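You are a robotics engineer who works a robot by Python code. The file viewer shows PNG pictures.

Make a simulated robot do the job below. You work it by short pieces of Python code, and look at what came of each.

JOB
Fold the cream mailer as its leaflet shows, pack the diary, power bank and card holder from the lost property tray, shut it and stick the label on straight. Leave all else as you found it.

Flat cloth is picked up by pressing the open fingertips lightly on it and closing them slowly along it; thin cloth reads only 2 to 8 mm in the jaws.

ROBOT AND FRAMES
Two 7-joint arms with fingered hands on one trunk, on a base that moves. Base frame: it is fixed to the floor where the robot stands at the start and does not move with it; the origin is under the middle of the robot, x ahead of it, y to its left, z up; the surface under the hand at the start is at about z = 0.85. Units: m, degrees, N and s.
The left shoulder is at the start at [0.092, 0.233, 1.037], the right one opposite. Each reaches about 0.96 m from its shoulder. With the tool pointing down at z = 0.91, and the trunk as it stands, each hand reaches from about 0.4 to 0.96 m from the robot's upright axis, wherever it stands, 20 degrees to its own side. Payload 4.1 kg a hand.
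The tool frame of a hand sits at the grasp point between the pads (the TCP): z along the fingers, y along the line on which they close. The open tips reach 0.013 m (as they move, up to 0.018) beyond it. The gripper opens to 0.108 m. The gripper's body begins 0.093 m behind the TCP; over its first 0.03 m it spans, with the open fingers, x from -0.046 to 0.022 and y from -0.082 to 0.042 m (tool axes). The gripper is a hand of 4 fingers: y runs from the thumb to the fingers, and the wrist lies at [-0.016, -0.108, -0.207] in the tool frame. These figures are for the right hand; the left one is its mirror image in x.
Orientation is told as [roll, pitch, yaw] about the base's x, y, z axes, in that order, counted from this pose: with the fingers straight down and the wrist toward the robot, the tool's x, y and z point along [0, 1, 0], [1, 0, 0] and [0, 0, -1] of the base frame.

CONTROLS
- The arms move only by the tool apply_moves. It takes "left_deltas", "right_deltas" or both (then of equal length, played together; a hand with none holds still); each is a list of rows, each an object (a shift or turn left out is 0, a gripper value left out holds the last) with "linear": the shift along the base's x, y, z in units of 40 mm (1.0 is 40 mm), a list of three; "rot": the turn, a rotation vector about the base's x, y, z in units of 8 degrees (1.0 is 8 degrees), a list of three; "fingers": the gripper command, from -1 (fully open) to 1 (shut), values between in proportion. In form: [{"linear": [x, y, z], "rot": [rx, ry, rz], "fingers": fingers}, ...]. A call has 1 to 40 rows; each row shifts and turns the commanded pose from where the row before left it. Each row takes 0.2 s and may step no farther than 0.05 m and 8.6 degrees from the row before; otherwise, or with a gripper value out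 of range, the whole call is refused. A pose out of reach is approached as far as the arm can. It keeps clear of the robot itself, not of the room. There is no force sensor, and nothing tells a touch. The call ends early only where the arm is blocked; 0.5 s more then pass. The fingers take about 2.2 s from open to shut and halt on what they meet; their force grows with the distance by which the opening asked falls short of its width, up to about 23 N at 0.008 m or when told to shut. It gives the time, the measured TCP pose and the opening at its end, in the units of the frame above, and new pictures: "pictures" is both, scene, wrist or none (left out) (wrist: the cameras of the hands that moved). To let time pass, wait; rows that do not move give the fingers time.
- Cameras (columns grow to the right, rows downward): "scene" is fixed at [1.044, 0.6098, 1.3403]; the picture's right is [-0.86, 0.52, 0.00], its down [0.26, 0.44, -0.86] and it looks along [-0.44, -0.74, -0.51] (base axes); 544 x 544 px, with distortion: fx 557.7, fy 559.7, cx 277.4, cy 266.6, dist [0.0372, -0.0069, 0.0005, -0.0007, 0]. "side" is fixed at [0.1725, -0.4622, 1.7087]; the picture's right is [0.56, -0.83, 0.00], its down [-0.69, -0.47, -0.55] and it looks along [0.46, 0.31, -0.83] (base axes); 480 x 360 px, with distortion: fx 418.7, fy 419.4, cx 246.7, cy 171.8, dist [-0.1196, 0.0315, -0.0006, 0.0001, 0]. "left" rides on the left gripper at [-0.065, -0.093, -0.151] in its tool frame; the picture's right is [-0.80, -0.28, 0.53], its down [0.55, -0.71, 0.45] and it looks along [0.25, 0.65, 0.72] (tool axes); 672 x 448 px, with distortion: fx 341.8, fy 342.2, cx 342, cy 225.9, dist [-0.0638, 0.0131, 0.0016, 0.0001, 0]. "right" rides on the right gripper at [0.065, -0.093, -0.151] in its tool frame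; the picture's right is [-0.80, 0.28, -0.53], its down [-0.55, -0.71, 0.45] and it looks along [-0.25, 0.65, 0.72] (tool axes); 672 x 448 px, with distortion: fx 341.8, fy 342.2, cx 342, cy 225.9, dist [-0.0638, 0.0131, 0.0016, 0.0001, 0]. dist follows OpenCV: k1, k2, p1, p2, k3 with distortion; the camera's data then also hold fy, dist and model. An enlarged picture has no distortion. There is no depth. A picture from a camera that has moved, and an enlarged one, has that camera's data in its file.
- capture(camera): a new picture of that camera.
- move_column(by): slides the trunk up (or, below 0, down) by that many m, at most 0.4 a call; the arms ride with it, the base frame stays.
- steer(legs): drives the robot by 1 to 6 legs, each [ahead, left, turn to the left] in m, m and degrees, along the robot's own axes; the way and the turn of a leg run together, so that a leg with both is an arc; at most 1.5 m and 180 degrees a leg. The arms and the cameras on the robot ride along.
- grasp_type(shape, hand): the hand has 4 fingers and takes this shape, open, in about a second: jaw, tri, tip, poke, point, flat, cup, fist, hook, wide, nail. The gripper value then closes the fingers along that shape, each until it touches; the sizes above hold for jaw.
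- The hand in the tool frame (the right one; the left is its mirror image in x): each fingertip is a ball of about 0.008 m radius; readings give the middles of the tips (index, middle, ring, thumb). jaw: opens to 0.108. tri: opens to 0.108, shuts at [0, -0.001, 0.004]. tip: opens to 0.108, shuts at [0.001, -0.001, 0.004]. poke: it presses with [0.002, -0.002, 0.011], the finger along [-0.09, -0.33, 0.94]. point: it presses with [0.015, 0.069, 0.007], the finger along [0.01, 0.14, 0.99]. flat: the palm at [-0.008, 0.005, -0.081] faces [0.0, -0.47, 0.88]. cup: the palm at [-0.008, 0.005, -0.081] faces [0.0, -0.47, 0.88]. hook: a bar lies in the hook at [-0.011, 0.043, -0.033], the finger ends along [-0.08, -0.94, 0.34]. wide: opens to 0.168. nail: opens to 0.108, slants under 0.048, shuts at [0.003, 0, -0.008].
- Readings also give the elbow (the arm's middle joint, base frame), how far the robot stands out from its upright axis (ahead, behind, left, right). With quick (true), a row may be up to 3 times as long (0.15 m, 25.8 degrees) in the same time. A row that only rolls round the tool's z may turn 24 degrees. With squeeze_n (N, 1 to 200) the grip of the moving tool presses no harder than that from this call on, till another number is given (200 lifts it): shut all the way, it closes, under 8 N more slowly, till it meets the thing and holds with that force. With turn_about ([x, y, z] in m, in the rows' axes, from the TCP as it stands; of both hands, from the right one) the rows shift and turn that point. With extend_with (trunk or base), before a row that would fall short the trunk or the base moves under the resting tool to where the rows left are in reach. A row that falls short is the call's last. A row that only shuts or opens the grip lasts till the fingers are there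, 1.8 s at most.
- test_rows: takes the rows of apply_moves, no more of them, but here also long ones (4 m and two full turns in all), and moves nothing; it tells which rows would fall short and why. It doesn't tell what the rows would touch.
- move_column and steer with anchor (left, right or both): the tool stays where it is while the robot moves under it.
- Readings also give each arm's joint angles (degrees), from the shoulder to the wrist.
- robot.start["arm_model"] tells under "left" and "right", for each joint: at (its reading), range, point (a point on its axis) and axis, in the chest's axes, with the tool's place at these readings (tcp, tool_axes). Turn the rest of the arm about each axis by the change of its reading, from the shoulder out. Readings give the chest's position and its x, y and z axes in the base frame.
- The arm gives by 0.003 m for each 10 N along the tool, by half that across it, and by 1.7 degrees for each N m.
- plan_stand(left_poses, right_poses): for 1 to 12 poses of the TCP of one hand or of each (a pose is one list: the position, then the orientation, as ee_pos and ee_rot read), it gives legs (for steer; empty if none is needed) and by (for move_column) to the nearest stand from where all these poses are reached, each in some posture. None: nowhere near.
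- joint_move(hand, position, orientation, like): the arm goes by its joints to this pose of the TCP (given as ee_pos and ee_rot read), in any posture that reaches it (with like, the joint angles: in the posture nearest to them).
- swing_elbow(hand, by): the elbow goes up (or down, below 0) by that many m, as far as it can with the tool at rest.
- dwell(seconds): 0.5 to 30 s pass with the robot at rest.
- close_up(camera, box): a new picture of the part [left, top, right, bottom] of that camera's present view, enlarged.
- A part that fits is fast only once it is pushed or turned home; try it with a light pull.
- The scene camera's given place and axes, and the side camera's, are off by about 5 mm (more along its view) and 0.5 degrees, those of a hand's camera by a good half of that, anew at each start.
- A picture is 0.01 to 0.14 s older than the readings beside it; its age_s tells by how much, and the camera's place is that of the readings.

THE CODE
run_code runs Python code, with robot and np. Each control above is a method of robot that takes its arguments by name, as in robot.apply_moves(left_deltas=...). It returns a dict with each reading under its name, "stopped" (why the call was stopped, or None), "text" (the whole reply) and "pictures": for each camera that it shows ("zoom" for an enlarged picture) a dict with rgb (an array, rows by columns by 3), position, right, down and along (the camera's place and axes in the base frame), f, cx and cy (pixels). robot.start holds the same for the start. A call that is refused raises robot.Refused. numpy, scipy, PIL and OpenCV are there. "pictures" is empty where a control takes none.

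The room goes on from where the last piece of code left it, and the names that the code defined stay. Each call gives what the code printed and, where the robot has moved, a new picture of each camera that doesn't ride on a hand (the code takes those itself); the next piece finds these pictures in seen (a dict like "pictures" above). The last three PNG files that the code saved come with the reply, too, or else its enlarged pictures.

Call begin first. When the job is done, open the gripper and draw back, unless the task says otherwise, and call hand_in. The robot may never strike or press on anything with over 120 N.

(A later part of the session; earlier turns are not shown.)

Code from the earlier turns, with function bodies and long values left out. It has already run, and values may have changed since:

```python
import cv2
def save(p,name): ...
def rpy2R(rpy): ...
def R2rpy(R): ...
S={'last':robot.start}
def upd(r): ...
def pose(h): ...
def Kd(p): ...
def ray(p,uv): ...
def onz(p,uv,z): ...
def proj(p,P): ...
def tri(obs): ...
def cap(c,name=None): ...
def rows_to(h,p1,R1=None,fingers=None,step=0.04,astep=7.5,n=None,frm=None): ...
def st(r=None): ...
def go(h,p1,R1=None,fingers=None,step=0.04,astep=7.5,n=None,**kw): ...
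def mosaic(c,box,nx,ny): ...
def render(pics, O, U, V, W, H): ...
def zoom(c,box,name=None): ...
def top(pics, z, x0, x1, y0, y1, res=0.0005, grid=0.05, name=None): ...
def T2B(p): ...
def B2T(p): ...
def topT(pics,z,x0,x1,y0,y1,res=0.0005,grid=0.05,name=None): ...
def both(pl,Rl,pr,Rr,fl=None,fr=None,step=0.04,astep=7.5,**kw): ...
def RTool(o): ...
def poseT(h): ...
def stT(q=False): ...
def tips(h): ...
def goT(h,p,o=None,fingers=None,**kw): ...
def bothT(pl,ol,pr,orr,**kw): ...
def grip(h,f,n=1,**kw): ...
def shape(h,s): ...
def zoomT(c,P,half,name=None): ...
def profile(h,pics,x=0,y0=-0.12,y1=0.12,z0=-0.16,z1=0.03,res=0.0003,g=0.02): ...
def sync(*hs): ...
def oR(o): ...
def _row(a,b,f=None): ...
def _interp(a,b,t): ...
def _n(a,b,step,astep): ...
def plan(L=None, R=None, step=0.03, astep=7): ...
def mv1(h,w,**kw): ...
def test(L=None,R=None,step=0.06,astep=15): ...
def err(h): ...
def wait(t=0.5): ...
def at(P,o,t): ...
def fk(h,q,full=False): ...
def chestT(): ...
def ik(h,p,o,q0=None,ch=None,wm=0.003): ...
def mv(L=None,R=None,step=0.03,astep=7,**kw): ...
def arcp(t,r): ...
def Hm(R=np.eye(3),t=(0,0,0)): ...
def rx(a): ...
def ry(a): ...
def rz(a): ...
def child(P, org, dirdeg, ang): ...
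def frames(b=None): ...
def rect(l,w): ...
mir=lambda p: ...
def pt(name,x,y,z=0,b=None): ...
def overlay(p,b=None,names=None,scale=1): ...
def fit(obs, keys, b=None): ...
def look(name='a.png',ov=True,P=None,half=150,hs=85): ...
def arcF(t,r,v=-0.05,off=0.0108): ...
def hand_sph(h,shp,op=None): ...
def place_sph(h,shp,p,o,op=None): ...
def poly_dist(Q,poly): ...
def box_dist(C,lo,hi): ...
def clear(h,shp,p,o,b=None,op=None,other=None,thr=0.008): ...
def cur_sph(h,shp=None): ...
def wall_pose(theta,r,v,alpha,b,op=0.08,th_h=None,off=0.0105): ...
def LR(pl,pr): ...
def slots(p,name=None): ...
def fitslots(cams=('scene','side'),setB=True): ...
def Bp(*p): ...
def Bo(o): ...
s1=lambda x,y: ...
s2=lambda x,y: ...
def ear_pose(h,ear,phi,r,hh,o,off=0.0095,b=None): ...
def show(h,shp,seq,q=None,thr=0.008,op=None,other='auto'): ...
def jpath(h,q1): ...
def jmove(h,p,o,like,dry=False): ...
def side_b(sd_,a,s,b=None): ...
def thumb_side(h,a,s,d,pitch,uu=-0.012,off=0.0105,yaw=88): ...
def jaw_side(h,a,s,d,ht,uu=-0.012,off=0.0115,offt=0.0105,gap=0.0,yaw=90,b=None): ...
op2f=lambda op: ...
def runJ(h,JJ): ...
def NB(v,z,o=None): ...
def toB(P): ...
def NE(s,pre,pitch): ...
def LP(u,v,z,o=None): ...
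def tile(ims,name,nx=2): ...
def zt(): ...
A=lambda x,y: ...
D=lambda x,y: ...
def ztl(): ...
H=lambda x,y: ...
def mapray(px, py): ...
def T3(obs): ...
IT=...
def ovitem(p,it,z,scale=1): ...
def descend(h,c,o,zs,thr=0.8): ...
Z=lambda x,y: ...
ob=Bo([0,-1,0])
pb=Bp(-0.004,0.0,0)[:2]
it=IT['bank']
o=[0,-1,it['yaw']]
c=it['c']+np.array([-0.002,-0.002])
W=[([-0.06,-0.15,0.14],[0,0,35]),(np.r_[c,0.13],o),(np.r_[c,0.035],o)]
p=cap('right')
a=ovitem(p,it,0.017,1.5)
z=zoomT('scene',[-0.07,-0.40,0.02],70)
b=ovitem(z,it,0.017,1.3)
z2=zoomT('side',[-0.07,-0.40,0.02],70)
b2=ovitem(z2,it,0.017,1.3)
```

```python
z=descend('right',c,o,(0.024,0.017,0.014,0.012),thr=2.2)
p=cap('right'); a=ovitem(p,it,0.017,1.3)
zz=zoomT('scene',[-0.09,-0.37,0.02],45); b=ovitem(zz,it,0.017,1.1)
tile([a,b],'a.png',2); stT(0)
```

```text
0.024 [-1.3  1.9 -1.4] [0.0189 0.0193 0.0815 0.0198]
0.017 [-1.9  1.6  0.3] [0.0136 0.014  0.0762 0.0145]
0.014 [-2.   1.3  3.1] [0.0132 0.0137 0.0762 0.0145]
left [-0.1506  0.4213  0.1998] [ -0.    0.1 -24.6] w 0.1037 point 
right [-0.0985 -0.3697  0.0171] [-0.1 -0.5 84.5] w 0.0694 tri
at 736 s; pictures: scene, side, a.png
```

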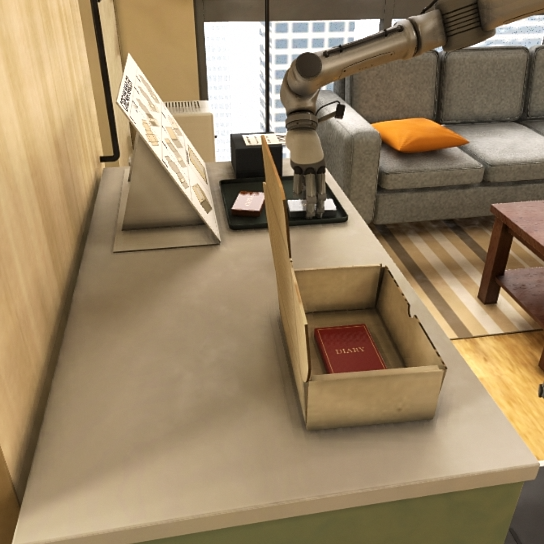

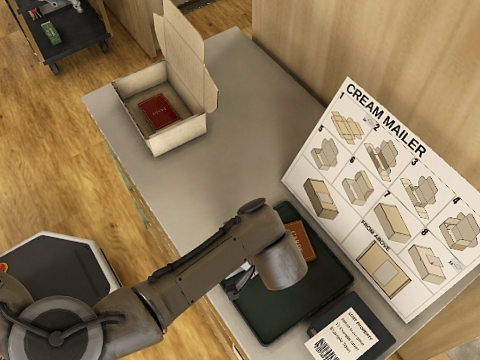

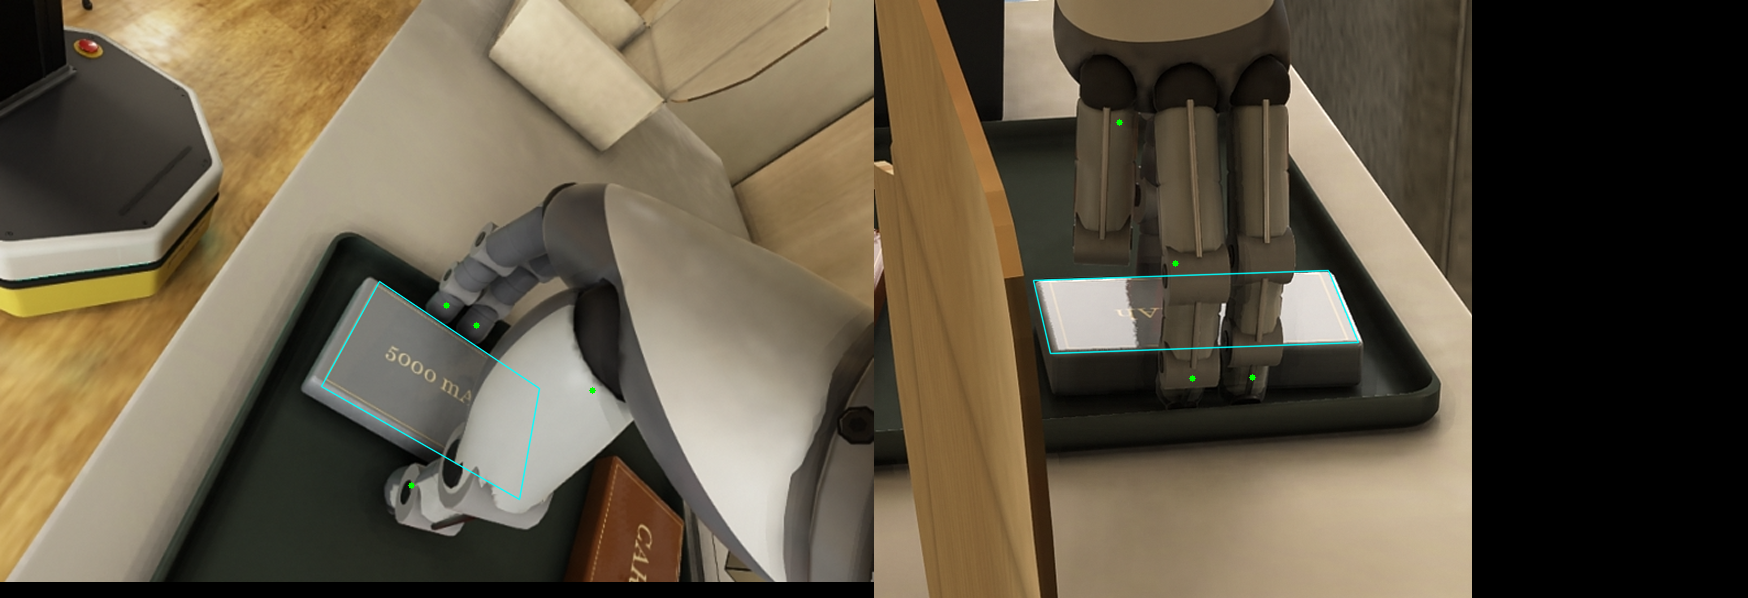

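```python
r=grip('right',1,2,squeeze_n=16); wait(); stT(0); print(tips('right'))
p=cap('right'); a=ovitem(p,it,0.017,1.3)
mv1('right',[(np.r_[c,0.026],o)],step=0.003); wait(); stT(0); print(tips('right'))
p=cap('right'); a2=ovitem(p,it,0.026,1.3)
zz=zoomT('scene',[-0.09,-0.37,0.02],45); b=ovitem(zz,it,0.026,1.1)
tile([a,a2,b],'a.png',2)
```

```text
left [-0.1487  0.4207  0.1982] [ -0.    0.1 -24.6] w 0.1037 point 
right [-0.0988 -0.3709  0.0161] [ 0.  -0.4 84.5] w 0.0486 tri 
[[-0.1053 -0.3432  0.0126]
 [-0.0877 -0.3431  0.0123]
 [-0.0723 -0.3808  0.0783]
 [-0.0986 -0.4093  0.0124]]
left [-0.1484  0.4205  0.1982] [  0.1   0.1 -24.6] w 0.1037 point 
right [-0.0989 -0.3703  0.0256] [ 0.1 -0.8 84.5] w 0.0475 tri 
[[-0.1054 -0.3426  0.0223]
 [-0.0868 -0.3441  0.0208]
 [-0.0729 -0.3785  0.0963]
 [-0.0986 -0.4079  0.022 ]]
at 740 s; pictures: scene, side, a.png
```

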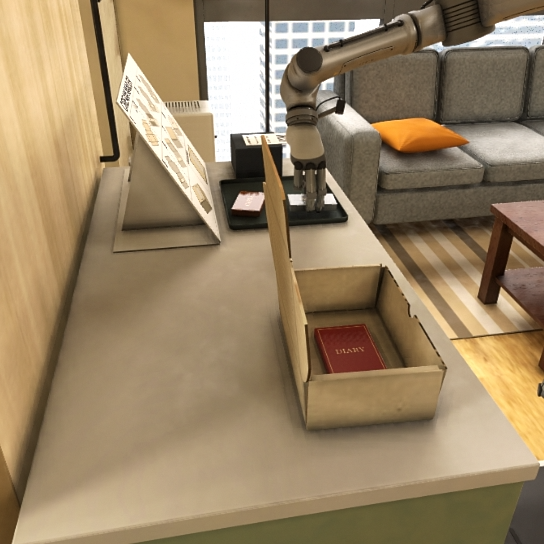

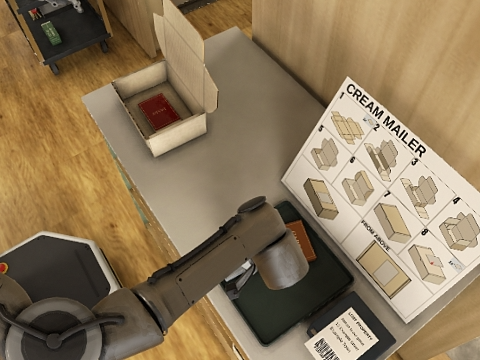

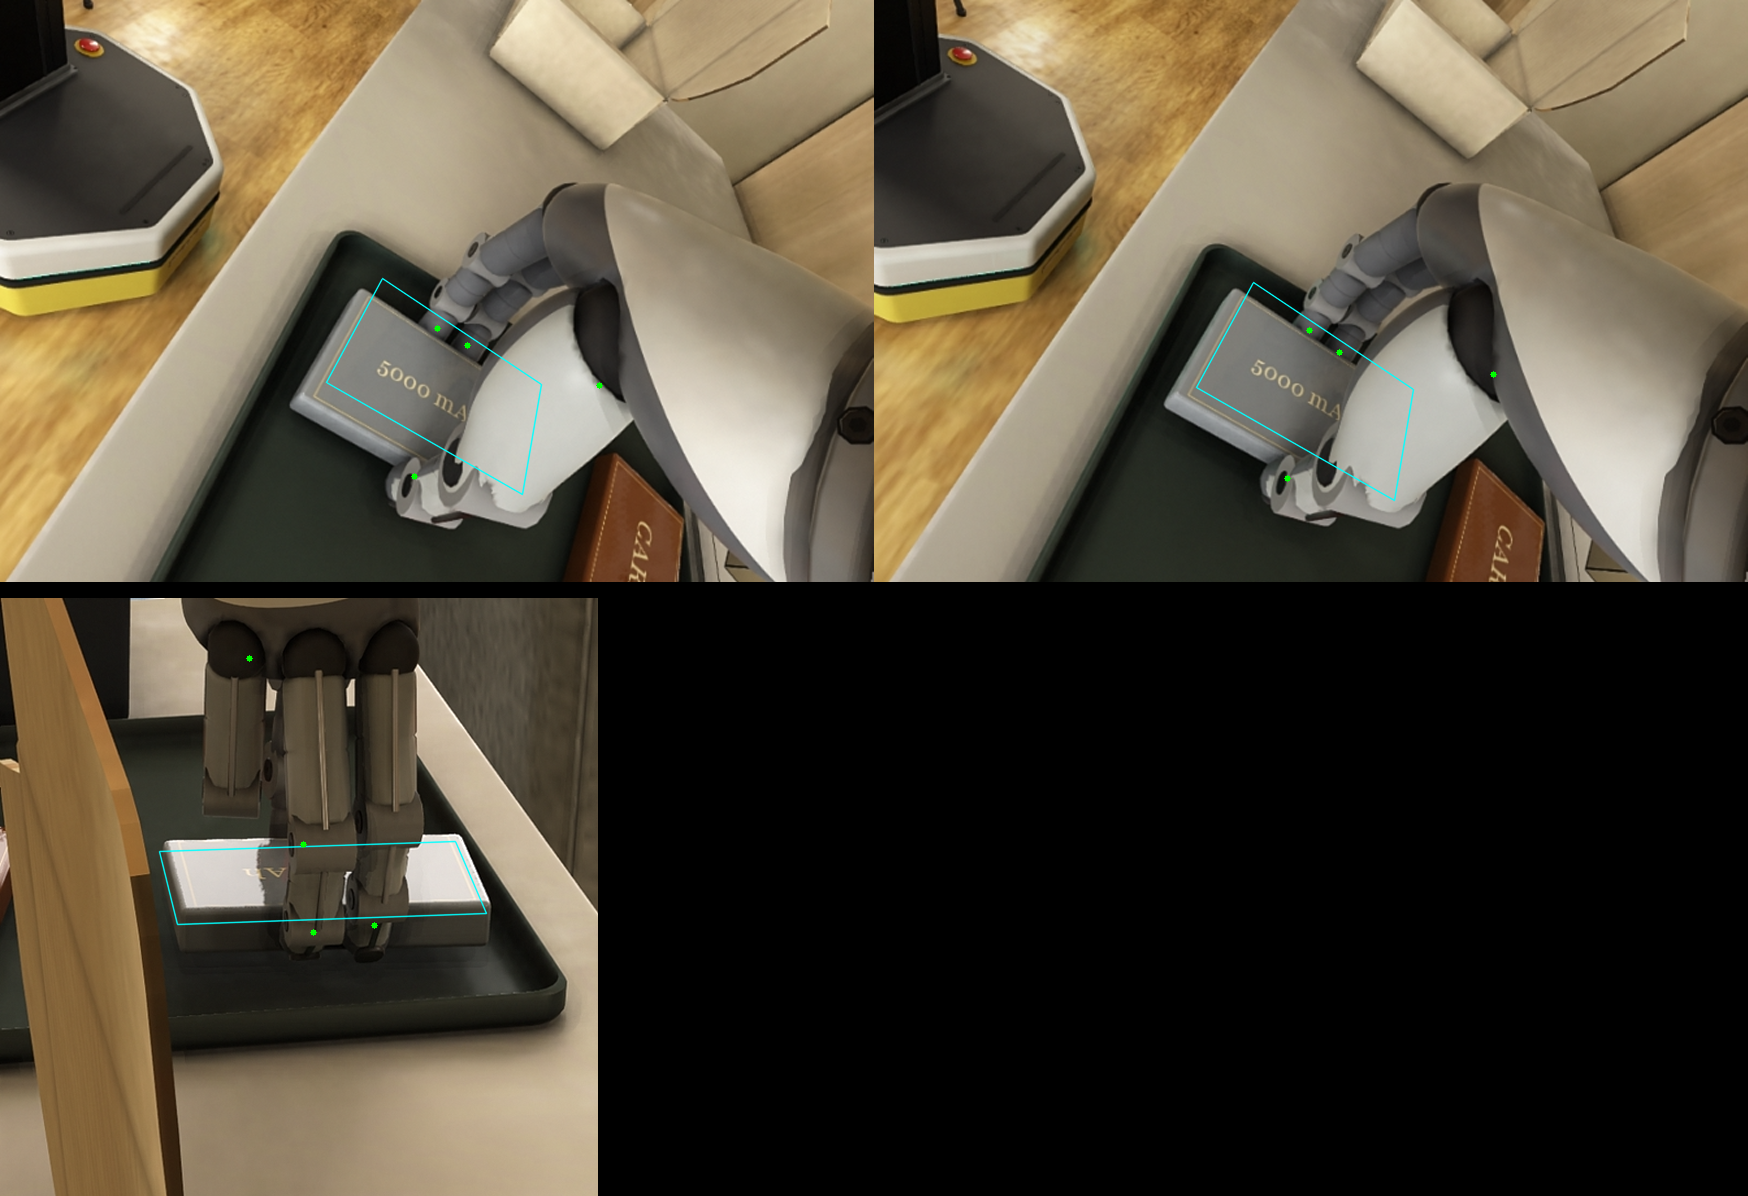

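```python
mv1('right',[(np.r_[c,0.04],o)],step=0.004); wait(1.5); stT(0)
p=cap('right'); a=cv2.resize(p['rgb'],None,fx=1.3,fy=1.3)
zz=zoomT('scene',[-0.09,-0.37,0.03],45); b=zz['rgb']
tile([a,b],'a.png',2)
pb=Bp(-0.004,0,0); print(pb)
ob=Bo([0,-1,0])
path=[([-0.10,-0.25,0.04],[0,-1,50]),([-0.09,-0.15,0.04],[0,-1,15]),([-0.07,-0.14,0.115],ob),([pb[0],pb[1],0.115],ob),([pb[0],pb[1],0.03],ob)]
print(test(None,path))
```

```text
left [-0.1484  0.4205  0.1982] [  0.1   0.1 -24.6] w 0.1037 point 
right [-0.0967 -0.3693  0.0404] [ 0.1 -0.8 84.5] w 0.0474 tri 
[-0.0382  0.0925  0.002 ]
14 rows: every row is in reach
right fingertips at the last pose, as now bent (base frame): [[0.685, 0.154, 0.876], [0.678, 0.137, 0.876], [0.641, 0.134, 0.95], [0.621, 0.168, 0.876]]
None
at 742 s; pictures: scene, side, a.png
```

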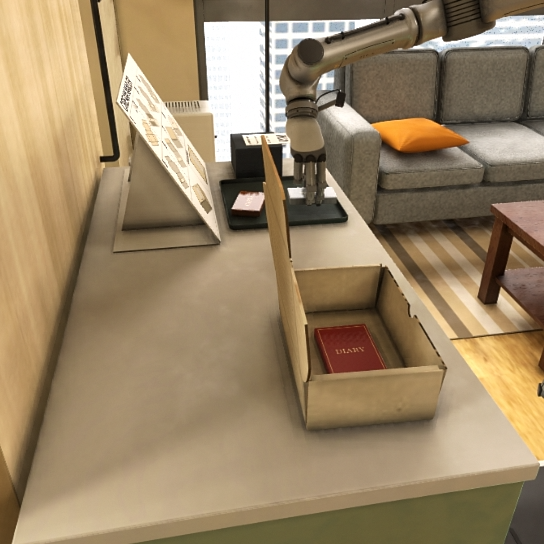

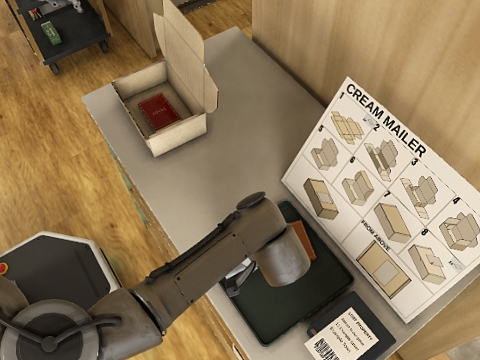

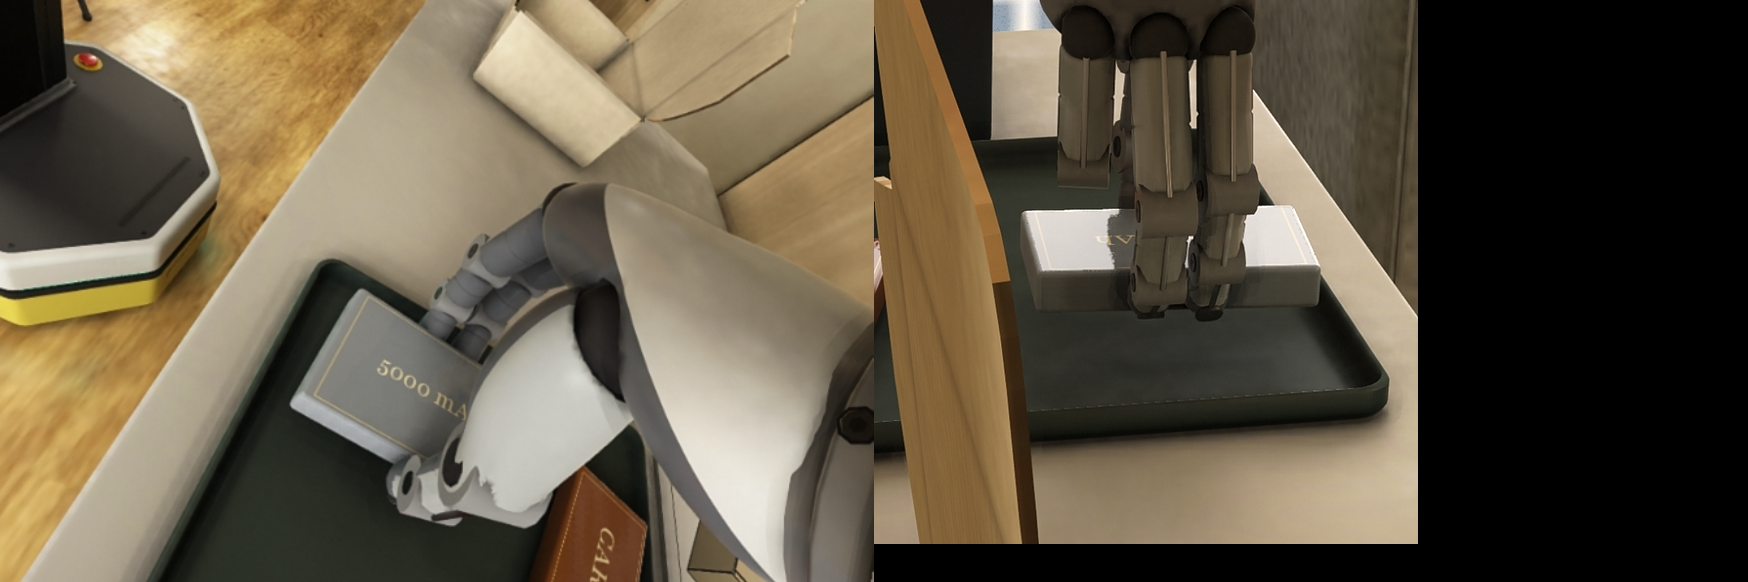

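```python
pb=Bp(0.000,0,0)
mv1('right',path[:2],) if False else None
mv(R=path[:2],step=0.015,astep=5); wait(); stT(0)
mv(R=[path[2],([pb[0],pb[1],0.115],ob)],step=0.015,astep=5); wait(); stT(0)
mv(R=[([pb[0],pb[1],0.05],ob)],step=0.012); wait(); stT(1)
p=cap('right'); a=cv2.resize(p['rgb'],None,fx=1.3,fy=1.3)
zz=zoomT('scene',[pb[0],pb[1],0.04],90); b=zz['rgb']
z2=zoomT('side',[pb[0],pb[1],0.04],50)
tile([a,b,z2['rgb']],'a.png',2)
```

```text
left [-0.1484  0.4213  0.1979] [ -0.    0.1 -24.6] w 0.1037 point 
right [-0.0921 -0.15    0.0389] [-0.2 -0.8 14.9] w 0.0472 tri 
left [-0.1498  0.4222  0.1985] [ -0.    0.1 -24.6] w 0.1037 point 
right [-0.037   0.0941  0.1141] [-0.2 -1.  -2.5] w 0.0471 tri 
left [-0.1498  0.4222  0.1985] [ -0.    0.1 -24.6] w 0.1037 point ('q', [17.1, 79.2, -32.6, 138.3, 47.8, -57.2, 41.6], 'el', array([-0.49,  0.71,  0.41]))
right [-0.0345  0.0931  0.05  ] [-0.1 -1.  -2.5] w 0.0471 tri ('q', [35.7, 16.8, -56.9, 97.6, 3.4, -85.8, 69.1], 'el', array([-0.34, -0.19,  0.19]))
at 756 s; pictures: scene, side, a.png
```

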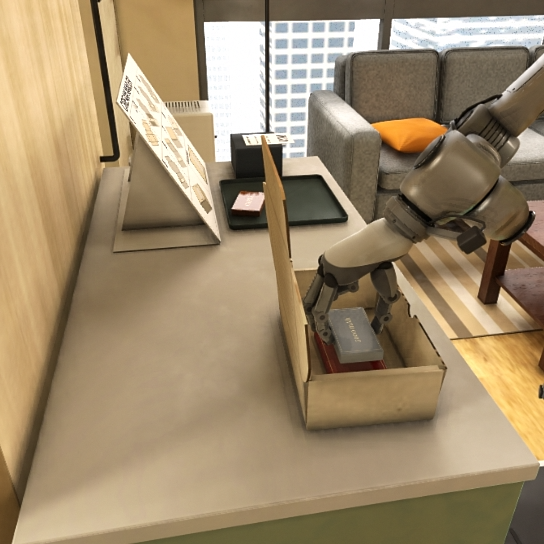

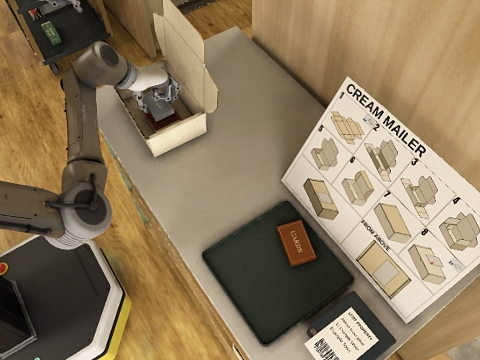

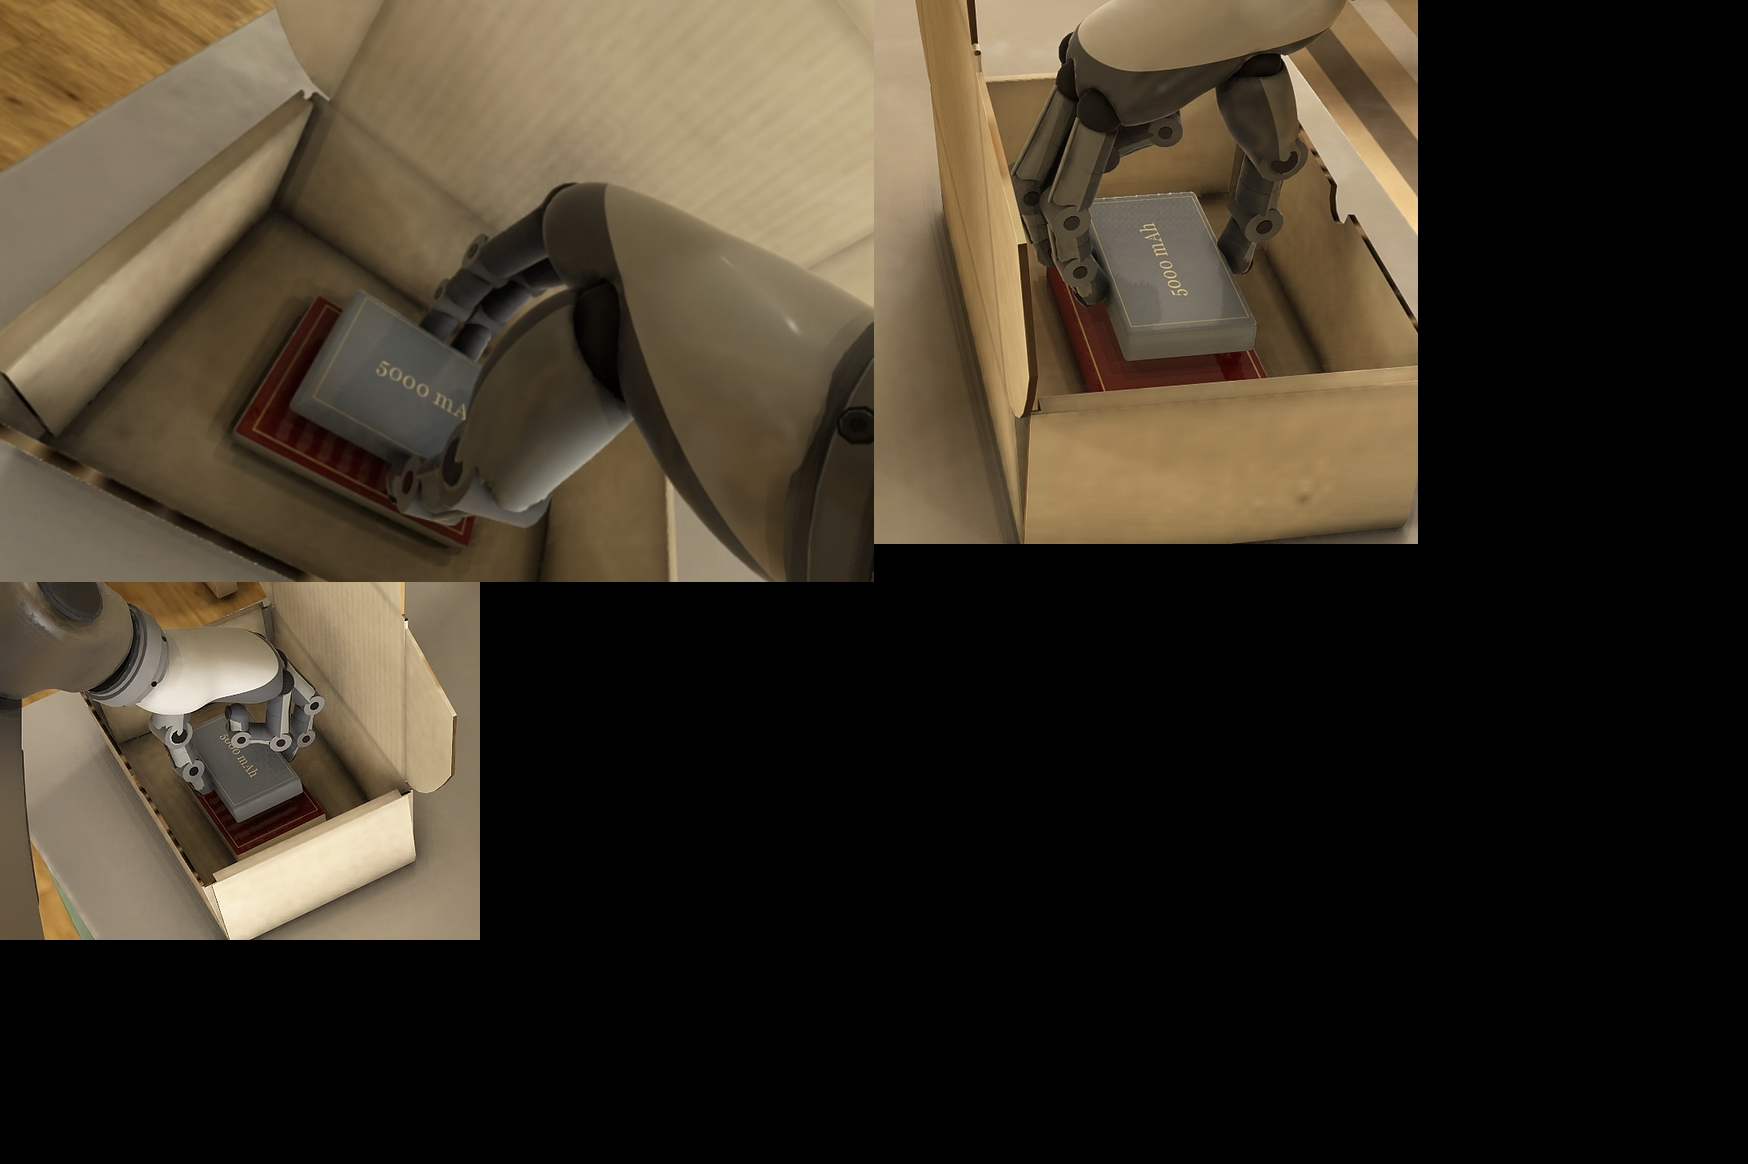

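```python
z=descend('right',pb[:2],ob,(0.034,0.030,0.028,0.0265),thr=1.2)
grip('right',op2f(0.062),3); wait(); stT(0)
mv(R=[([pb[0],pb[1],0.05],ob)],step=0.006); mv(R=[([pb[0]-0.005,pb[1],0.125],ob)],step=0.02); wait()
p=cap('right'); a=cv2.resize(p['rgb'],None,fx=1.3,fy=1.3)
zz=zoomT('scene',[pb[0],pb[1],0.04],90); b=zz['rgb']
tile([a,b],'a.png',2)
```

```text
0.034 [-0.3  1.8  0.5] [0.0313 0.0308 0.1053 0.0308]
0.03 [-1.5  1.4 -0.1] [0.0267 0.0262 0.1007 0.0262]
0.028 [-1.4  1.6  1.3] [0.0256 0.0262 0.1    0.0255]
left [-0.1499  0.4222  0.1986] [ -0.    0.1 -24.6] w 0.1037 point 
right [-0.0367  0.0934  0.0286] [-0.1 -0.9 -2.6] w 0.0644 tri
at 765 s; pictures: scene, side, a.png
```

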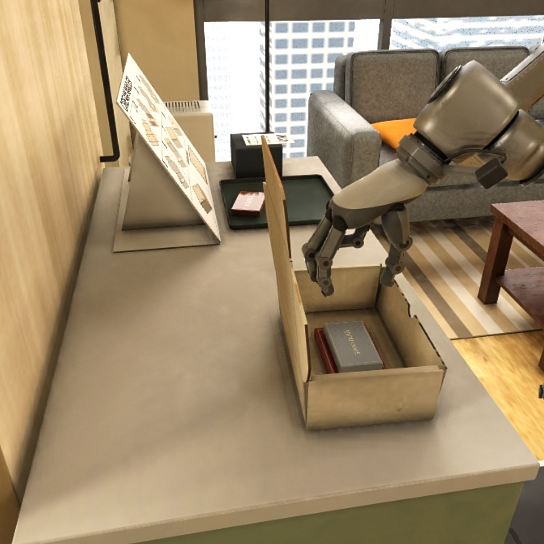

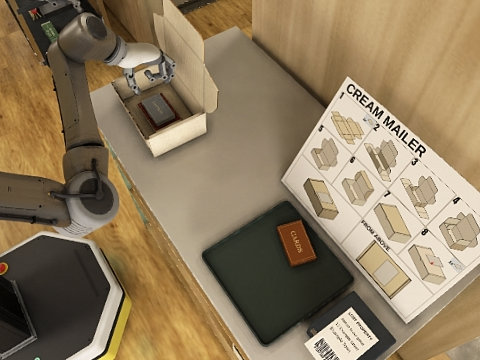

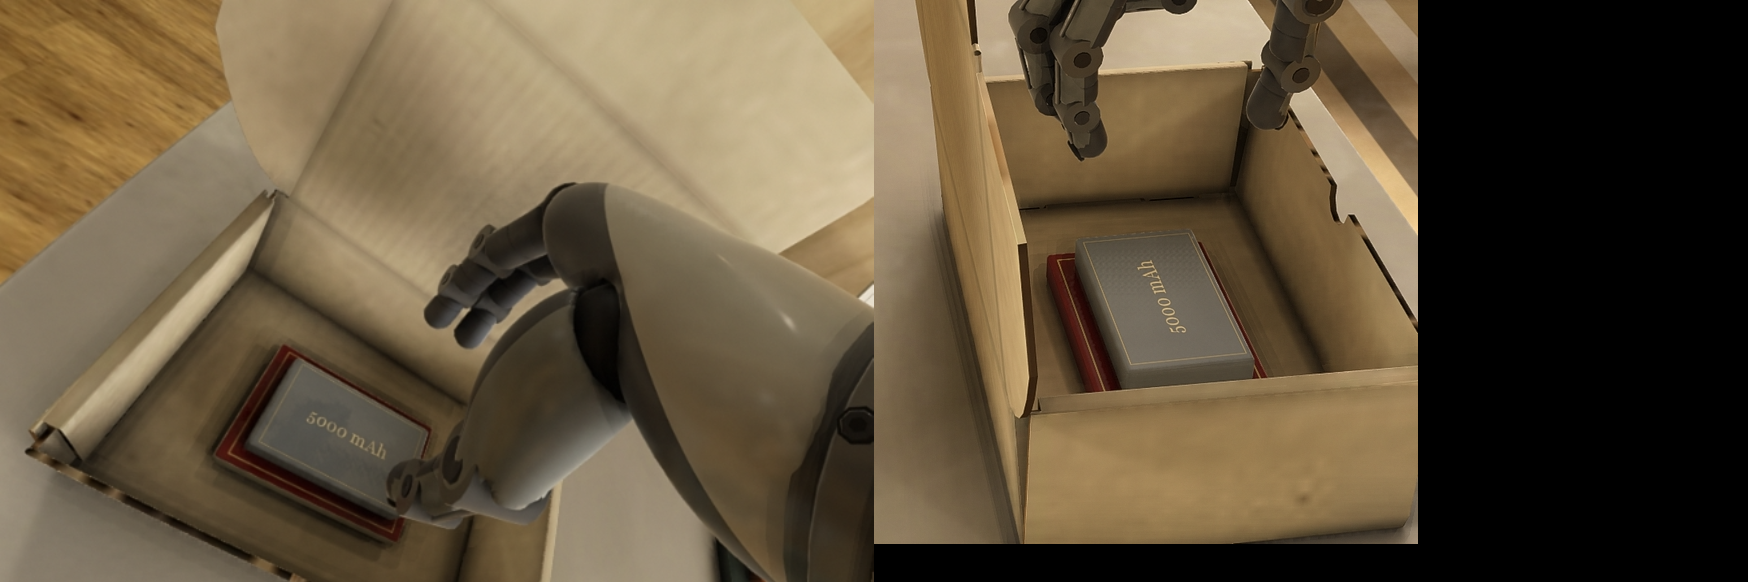

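```python
it=IT['cards']
z2=zoomT('side',[0.02,-0.42,0.01],40); zz=zoomT('scene',[0.02,-0.42,0.01],40)
t1=topT([z2],0.016,-0.06,0.14,-0.52,-0.30,0.00025,name='t.png')
tile([ovitem(z2,it,0.016,1.8),ovitem(zz,it,0.016,1.2)],'a.png',2)
```

```text
at 765 s; pictures: t.png, a.png
```

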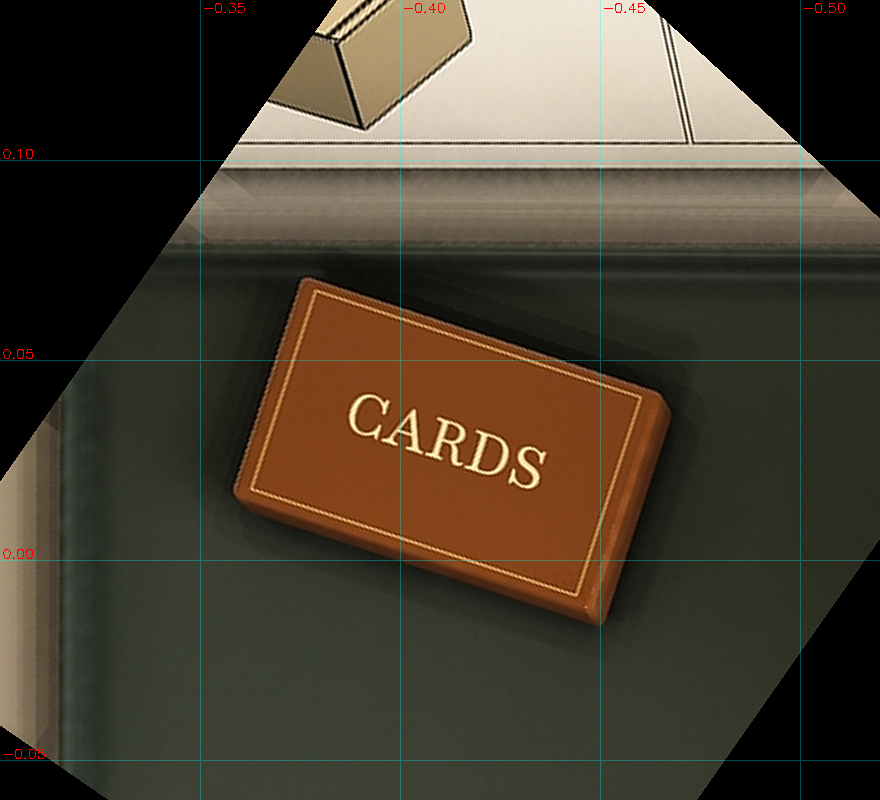

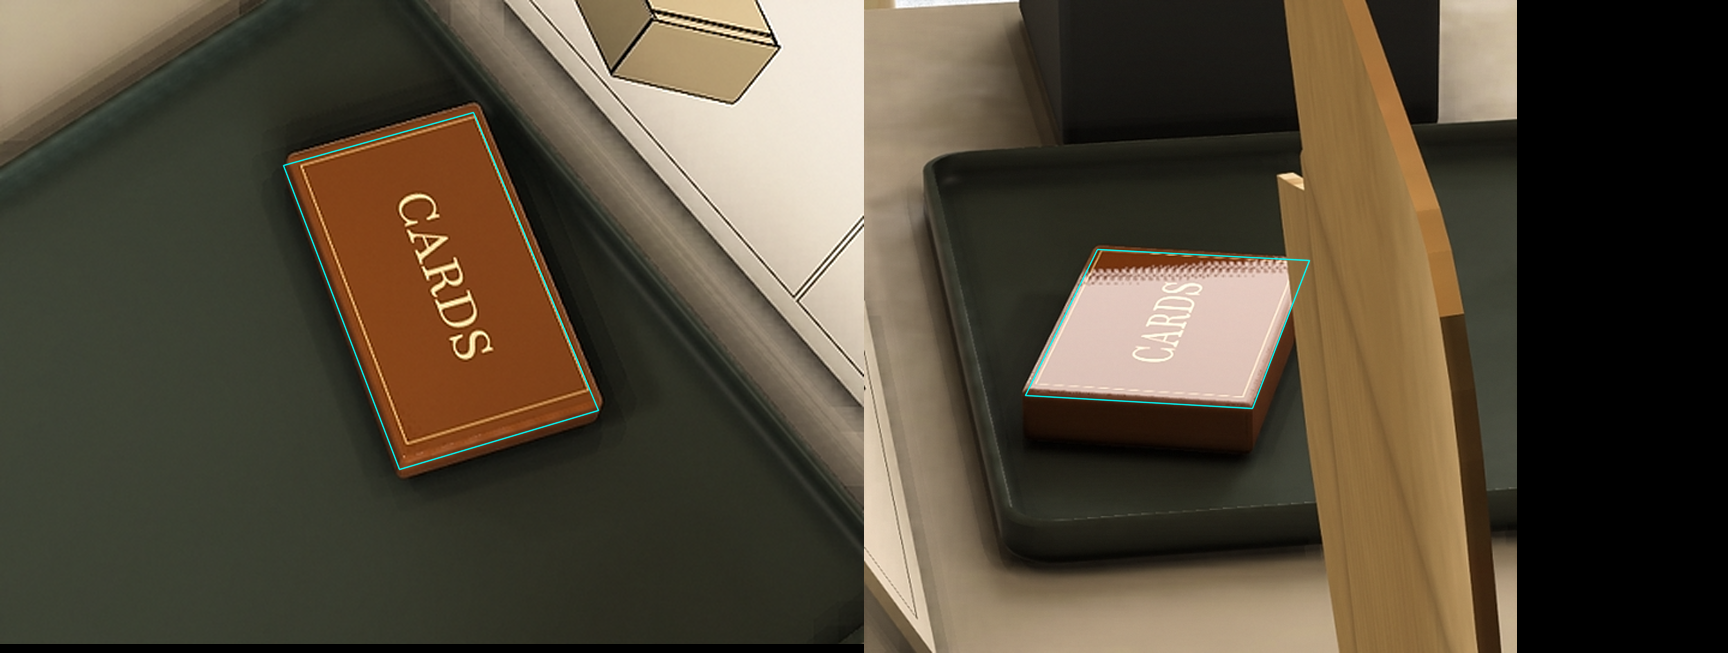

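```python
it['c']=np.array([0.028,-0.4115]); it['w']=0.056
o=[0,-1,-18]
c=it['c']+(rz(-18)@np.array([-0.005,-0.015,0]))[:2]
grip('right',op2f(0.070),1)
path=[([-0.07,-0.14,0.125],ob),([-0.03,-0.40,0.10],o),(np.r_[c,0.07],o),(np.r_[c,0.04],o)]
test(None,path)
mv(R=path[:3],step=0.03); wait()
mv(R=path[3:],step=0.01); wait(); stT(1); print(tips('right'))
p=cap('right'); a=ovitem(p,it,0.016,1.3)
z2=zoomT('side',[0.03,-0.42,0.02],40); zz=zoomT('scene',[0.04,-0.42,0.04],45)
tile([a,ovitem(zz,it,0.016,1.2),ovitem(z2,it,0.016,1.5)],'a.png',2)
```

```text
12 rows: every row is in reach
right fingertips at the last pose, as now bent (base frame): [[0.566, -0.366, 0.885], [0.554, -0.38, 0.887], [0.503, -0.362, 0.95], [0.492, -0.324, 0.886]]
left [-0.1491  0.4204  0.1987] [ -0.    0.1 -24.6] w 0.1037 point ('q', [17.1, 79.3, -32.5, 138.2, 48.0, -57.1, 41.5], 'el', array([-0.49,  0.71,  0.41]))
right [ 0.0161 -0.4233  0.0402] [ -0.1  -0.8 -17.9] w 0.0701 tri ('q', [21.6, 52.1, -26.9, 83.4, 31.1, -54.8, 43.6], 'el', array([-0.44, -0.42,  0.27]))
[[ 0.0589 -0.428   0.0357]
 [ 0.0533 -0.4455  0.0364]
 [-0.0009 -0.4458  0.1005]
 [-0.0264 -0.4148  0.036 ]]
at 773 s; pictures: scene, side, a.png
```

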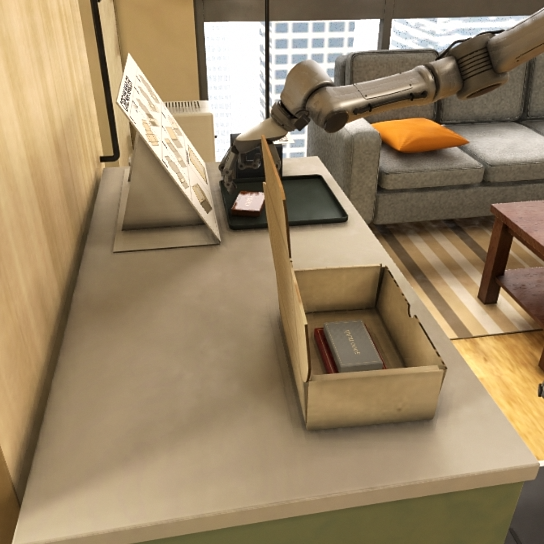

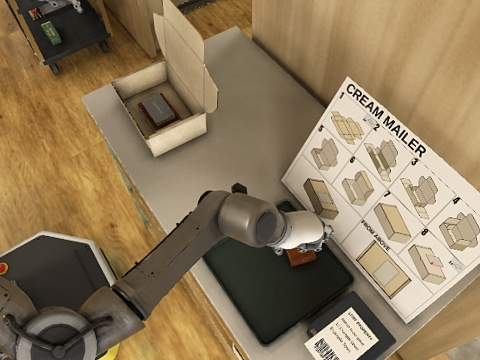

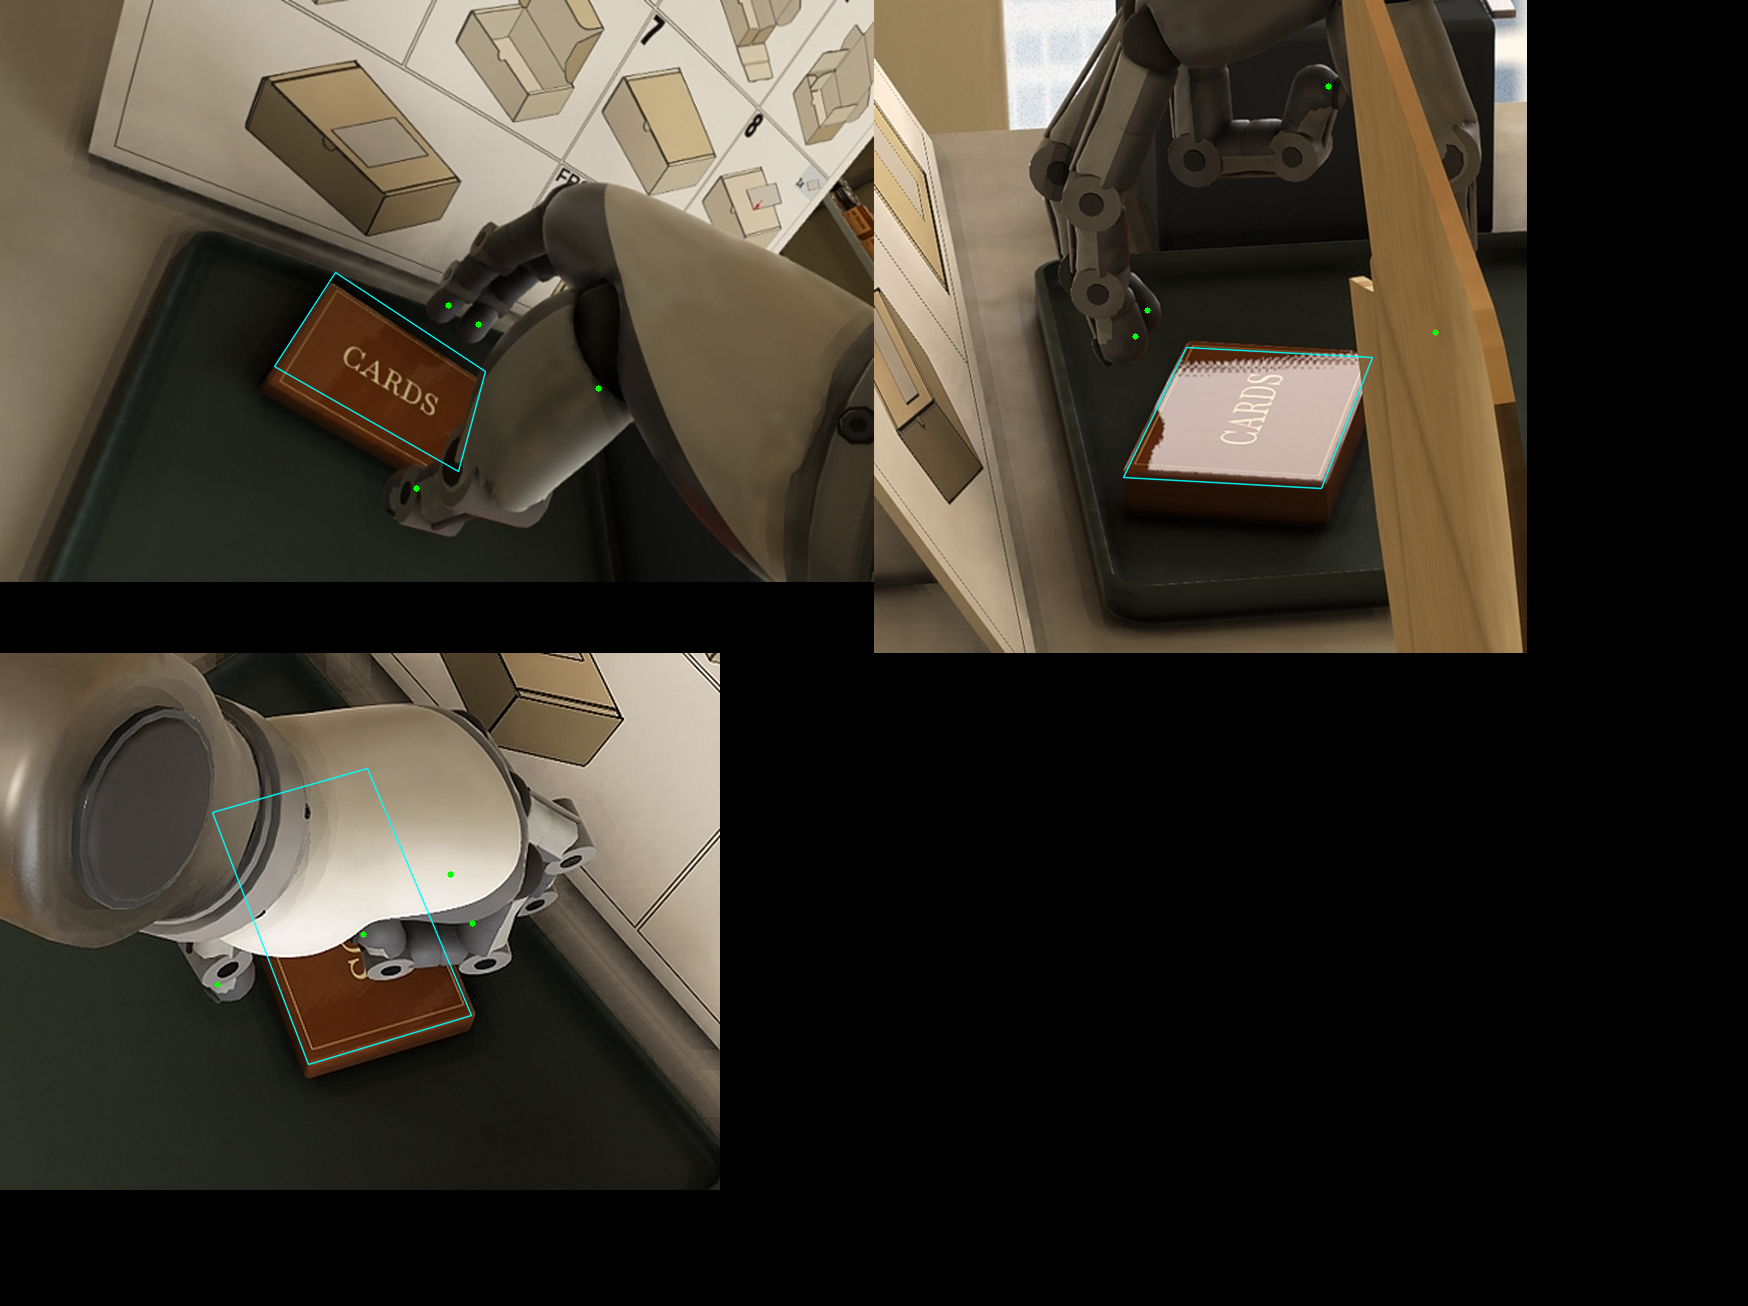

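```python
c=it['c']+(rz(-18)@np.array([-0.002,-0.015,0]))[:2]
mv(R=[(np.r_[c,0.038],o)],step=0.01); wait()
z=descend('right',c,o,(0.027,0.022,0.017,0.014),thr=2.2)
p=cap('right'); a=ovitem(p,it,0.016,1.3)
zz=zoomT('scene',[0.04,-0.42,0.03],45)
tile([a,ovitem(zz,it,0.016,1.2)],'a.png',2); print(tips('right'))
```

```text
0.027 [-3.3  1.9 -0.3] [0.0222 0.0229 0.087  0.0225]
0.022 [-3.9  1.  -1.3] [0.0162 0.0169 0.081  0.0165]
0.017 [-4.1  1.2  0.5] [0.0129 0.0136 0.0778 0.0134]
0.014 [-4.2  1.4  3.3] [0.0126 0.0133 0.0777 0.0133]
[[ 0.0601 -0.4284  0.0126]
 [ 0.056  -0.4449  0.0133]
 [ 0.0006 -0.4463  0.0777]
 [-0.0252 -0.4152  0.0133]]
at 778 s; pictures: scene, side, a.png
```

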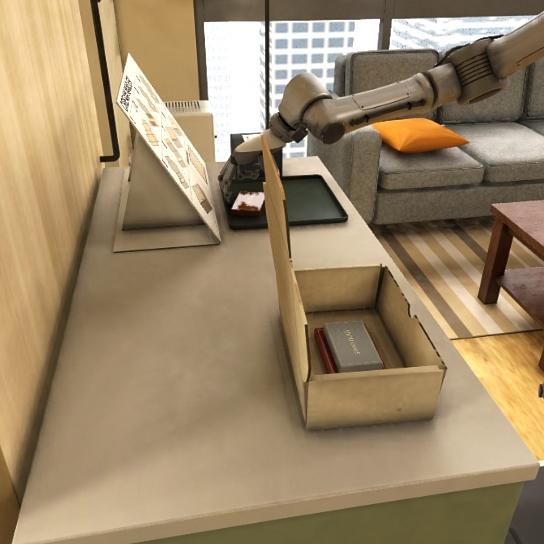

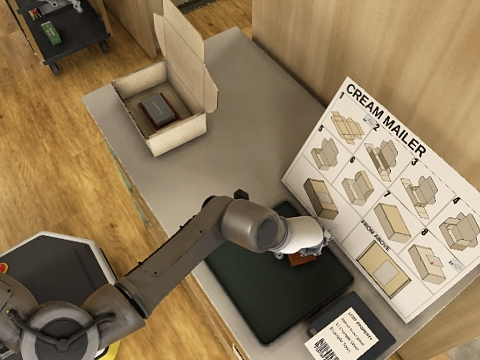

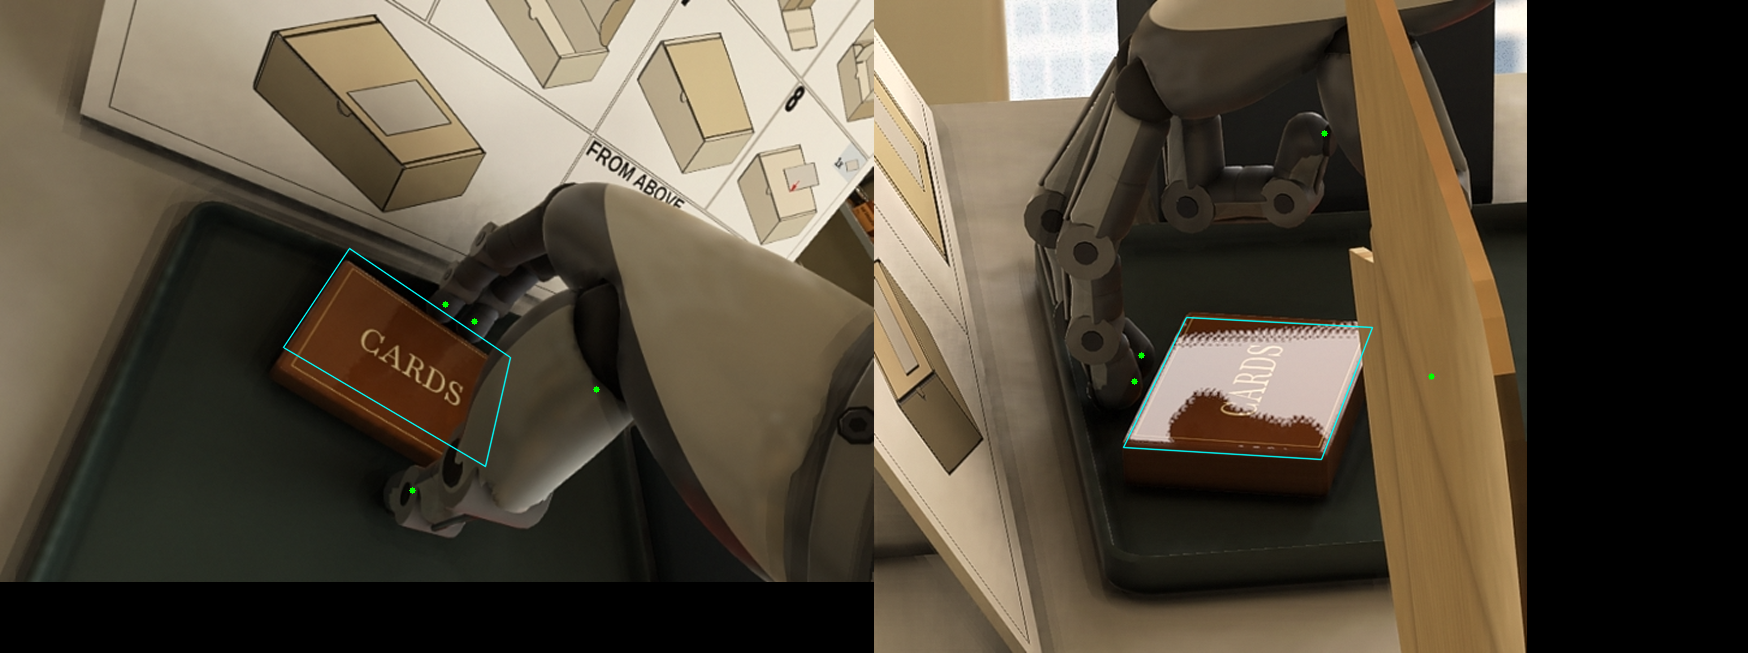

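```python
r=grip('right',1,2,squeeze_n=16); wait(); stT(0); print(tips('right'))
c2=c+np.array([-0.004,0])
mv1('right',[(np.r_[c2,0.026],o)],step=0.003); wait(); stT(0)
p=cap('right'); a=cv2.resize(p['rgb'],None,fx=1.3,fy=1.3)
mv1('right',[(np.r_[c2+[-0.015,0],0.04],o)],step=0.005); wait(1); stT(0)
p=cap('right'); a2=cv2.resize(p['rgb'],None,fx=1.3,fy=1.3)
zz=zoomT('scene',[0.03,-0.42,0.03],45)
tile([a,a2,zz['rgb']],'a.png',2)
```

```text
left [-0.1509  0.4205  0.1988] [  0.    0.  -24.6] w 0.1037 point 
right [ 0.0159 -0.424   0.0167] [  0.   -0.6 -17.9] w 0.0537 tri 
[[ 0.0484 -0.4248  0.013 ]
 [ 0.0426 -0.4421  0.0129]
 [ 0.0005 -0.4472  0.0777]
 [-0.0238 -0.416   0.0132]]
left [-0.1494  0.4204  0.199 ] [ -0.    0.1 -24.6] w 0.1037 point 
right [ 0.0152 -0.4229  0.0238] [ -0.1  -0.8 -17.9] w 0.0513 tri 
left [-0.1495  0.4204  0.199 ] [ -0.    0.1 -24.6] w 0.1037 point 
right [ 0.0001 -0.4237  0.0378] [ -0.1  -0.8 -17.9] w 0.0508 tri
at 784 s; pictures: scene, side, a.png
```

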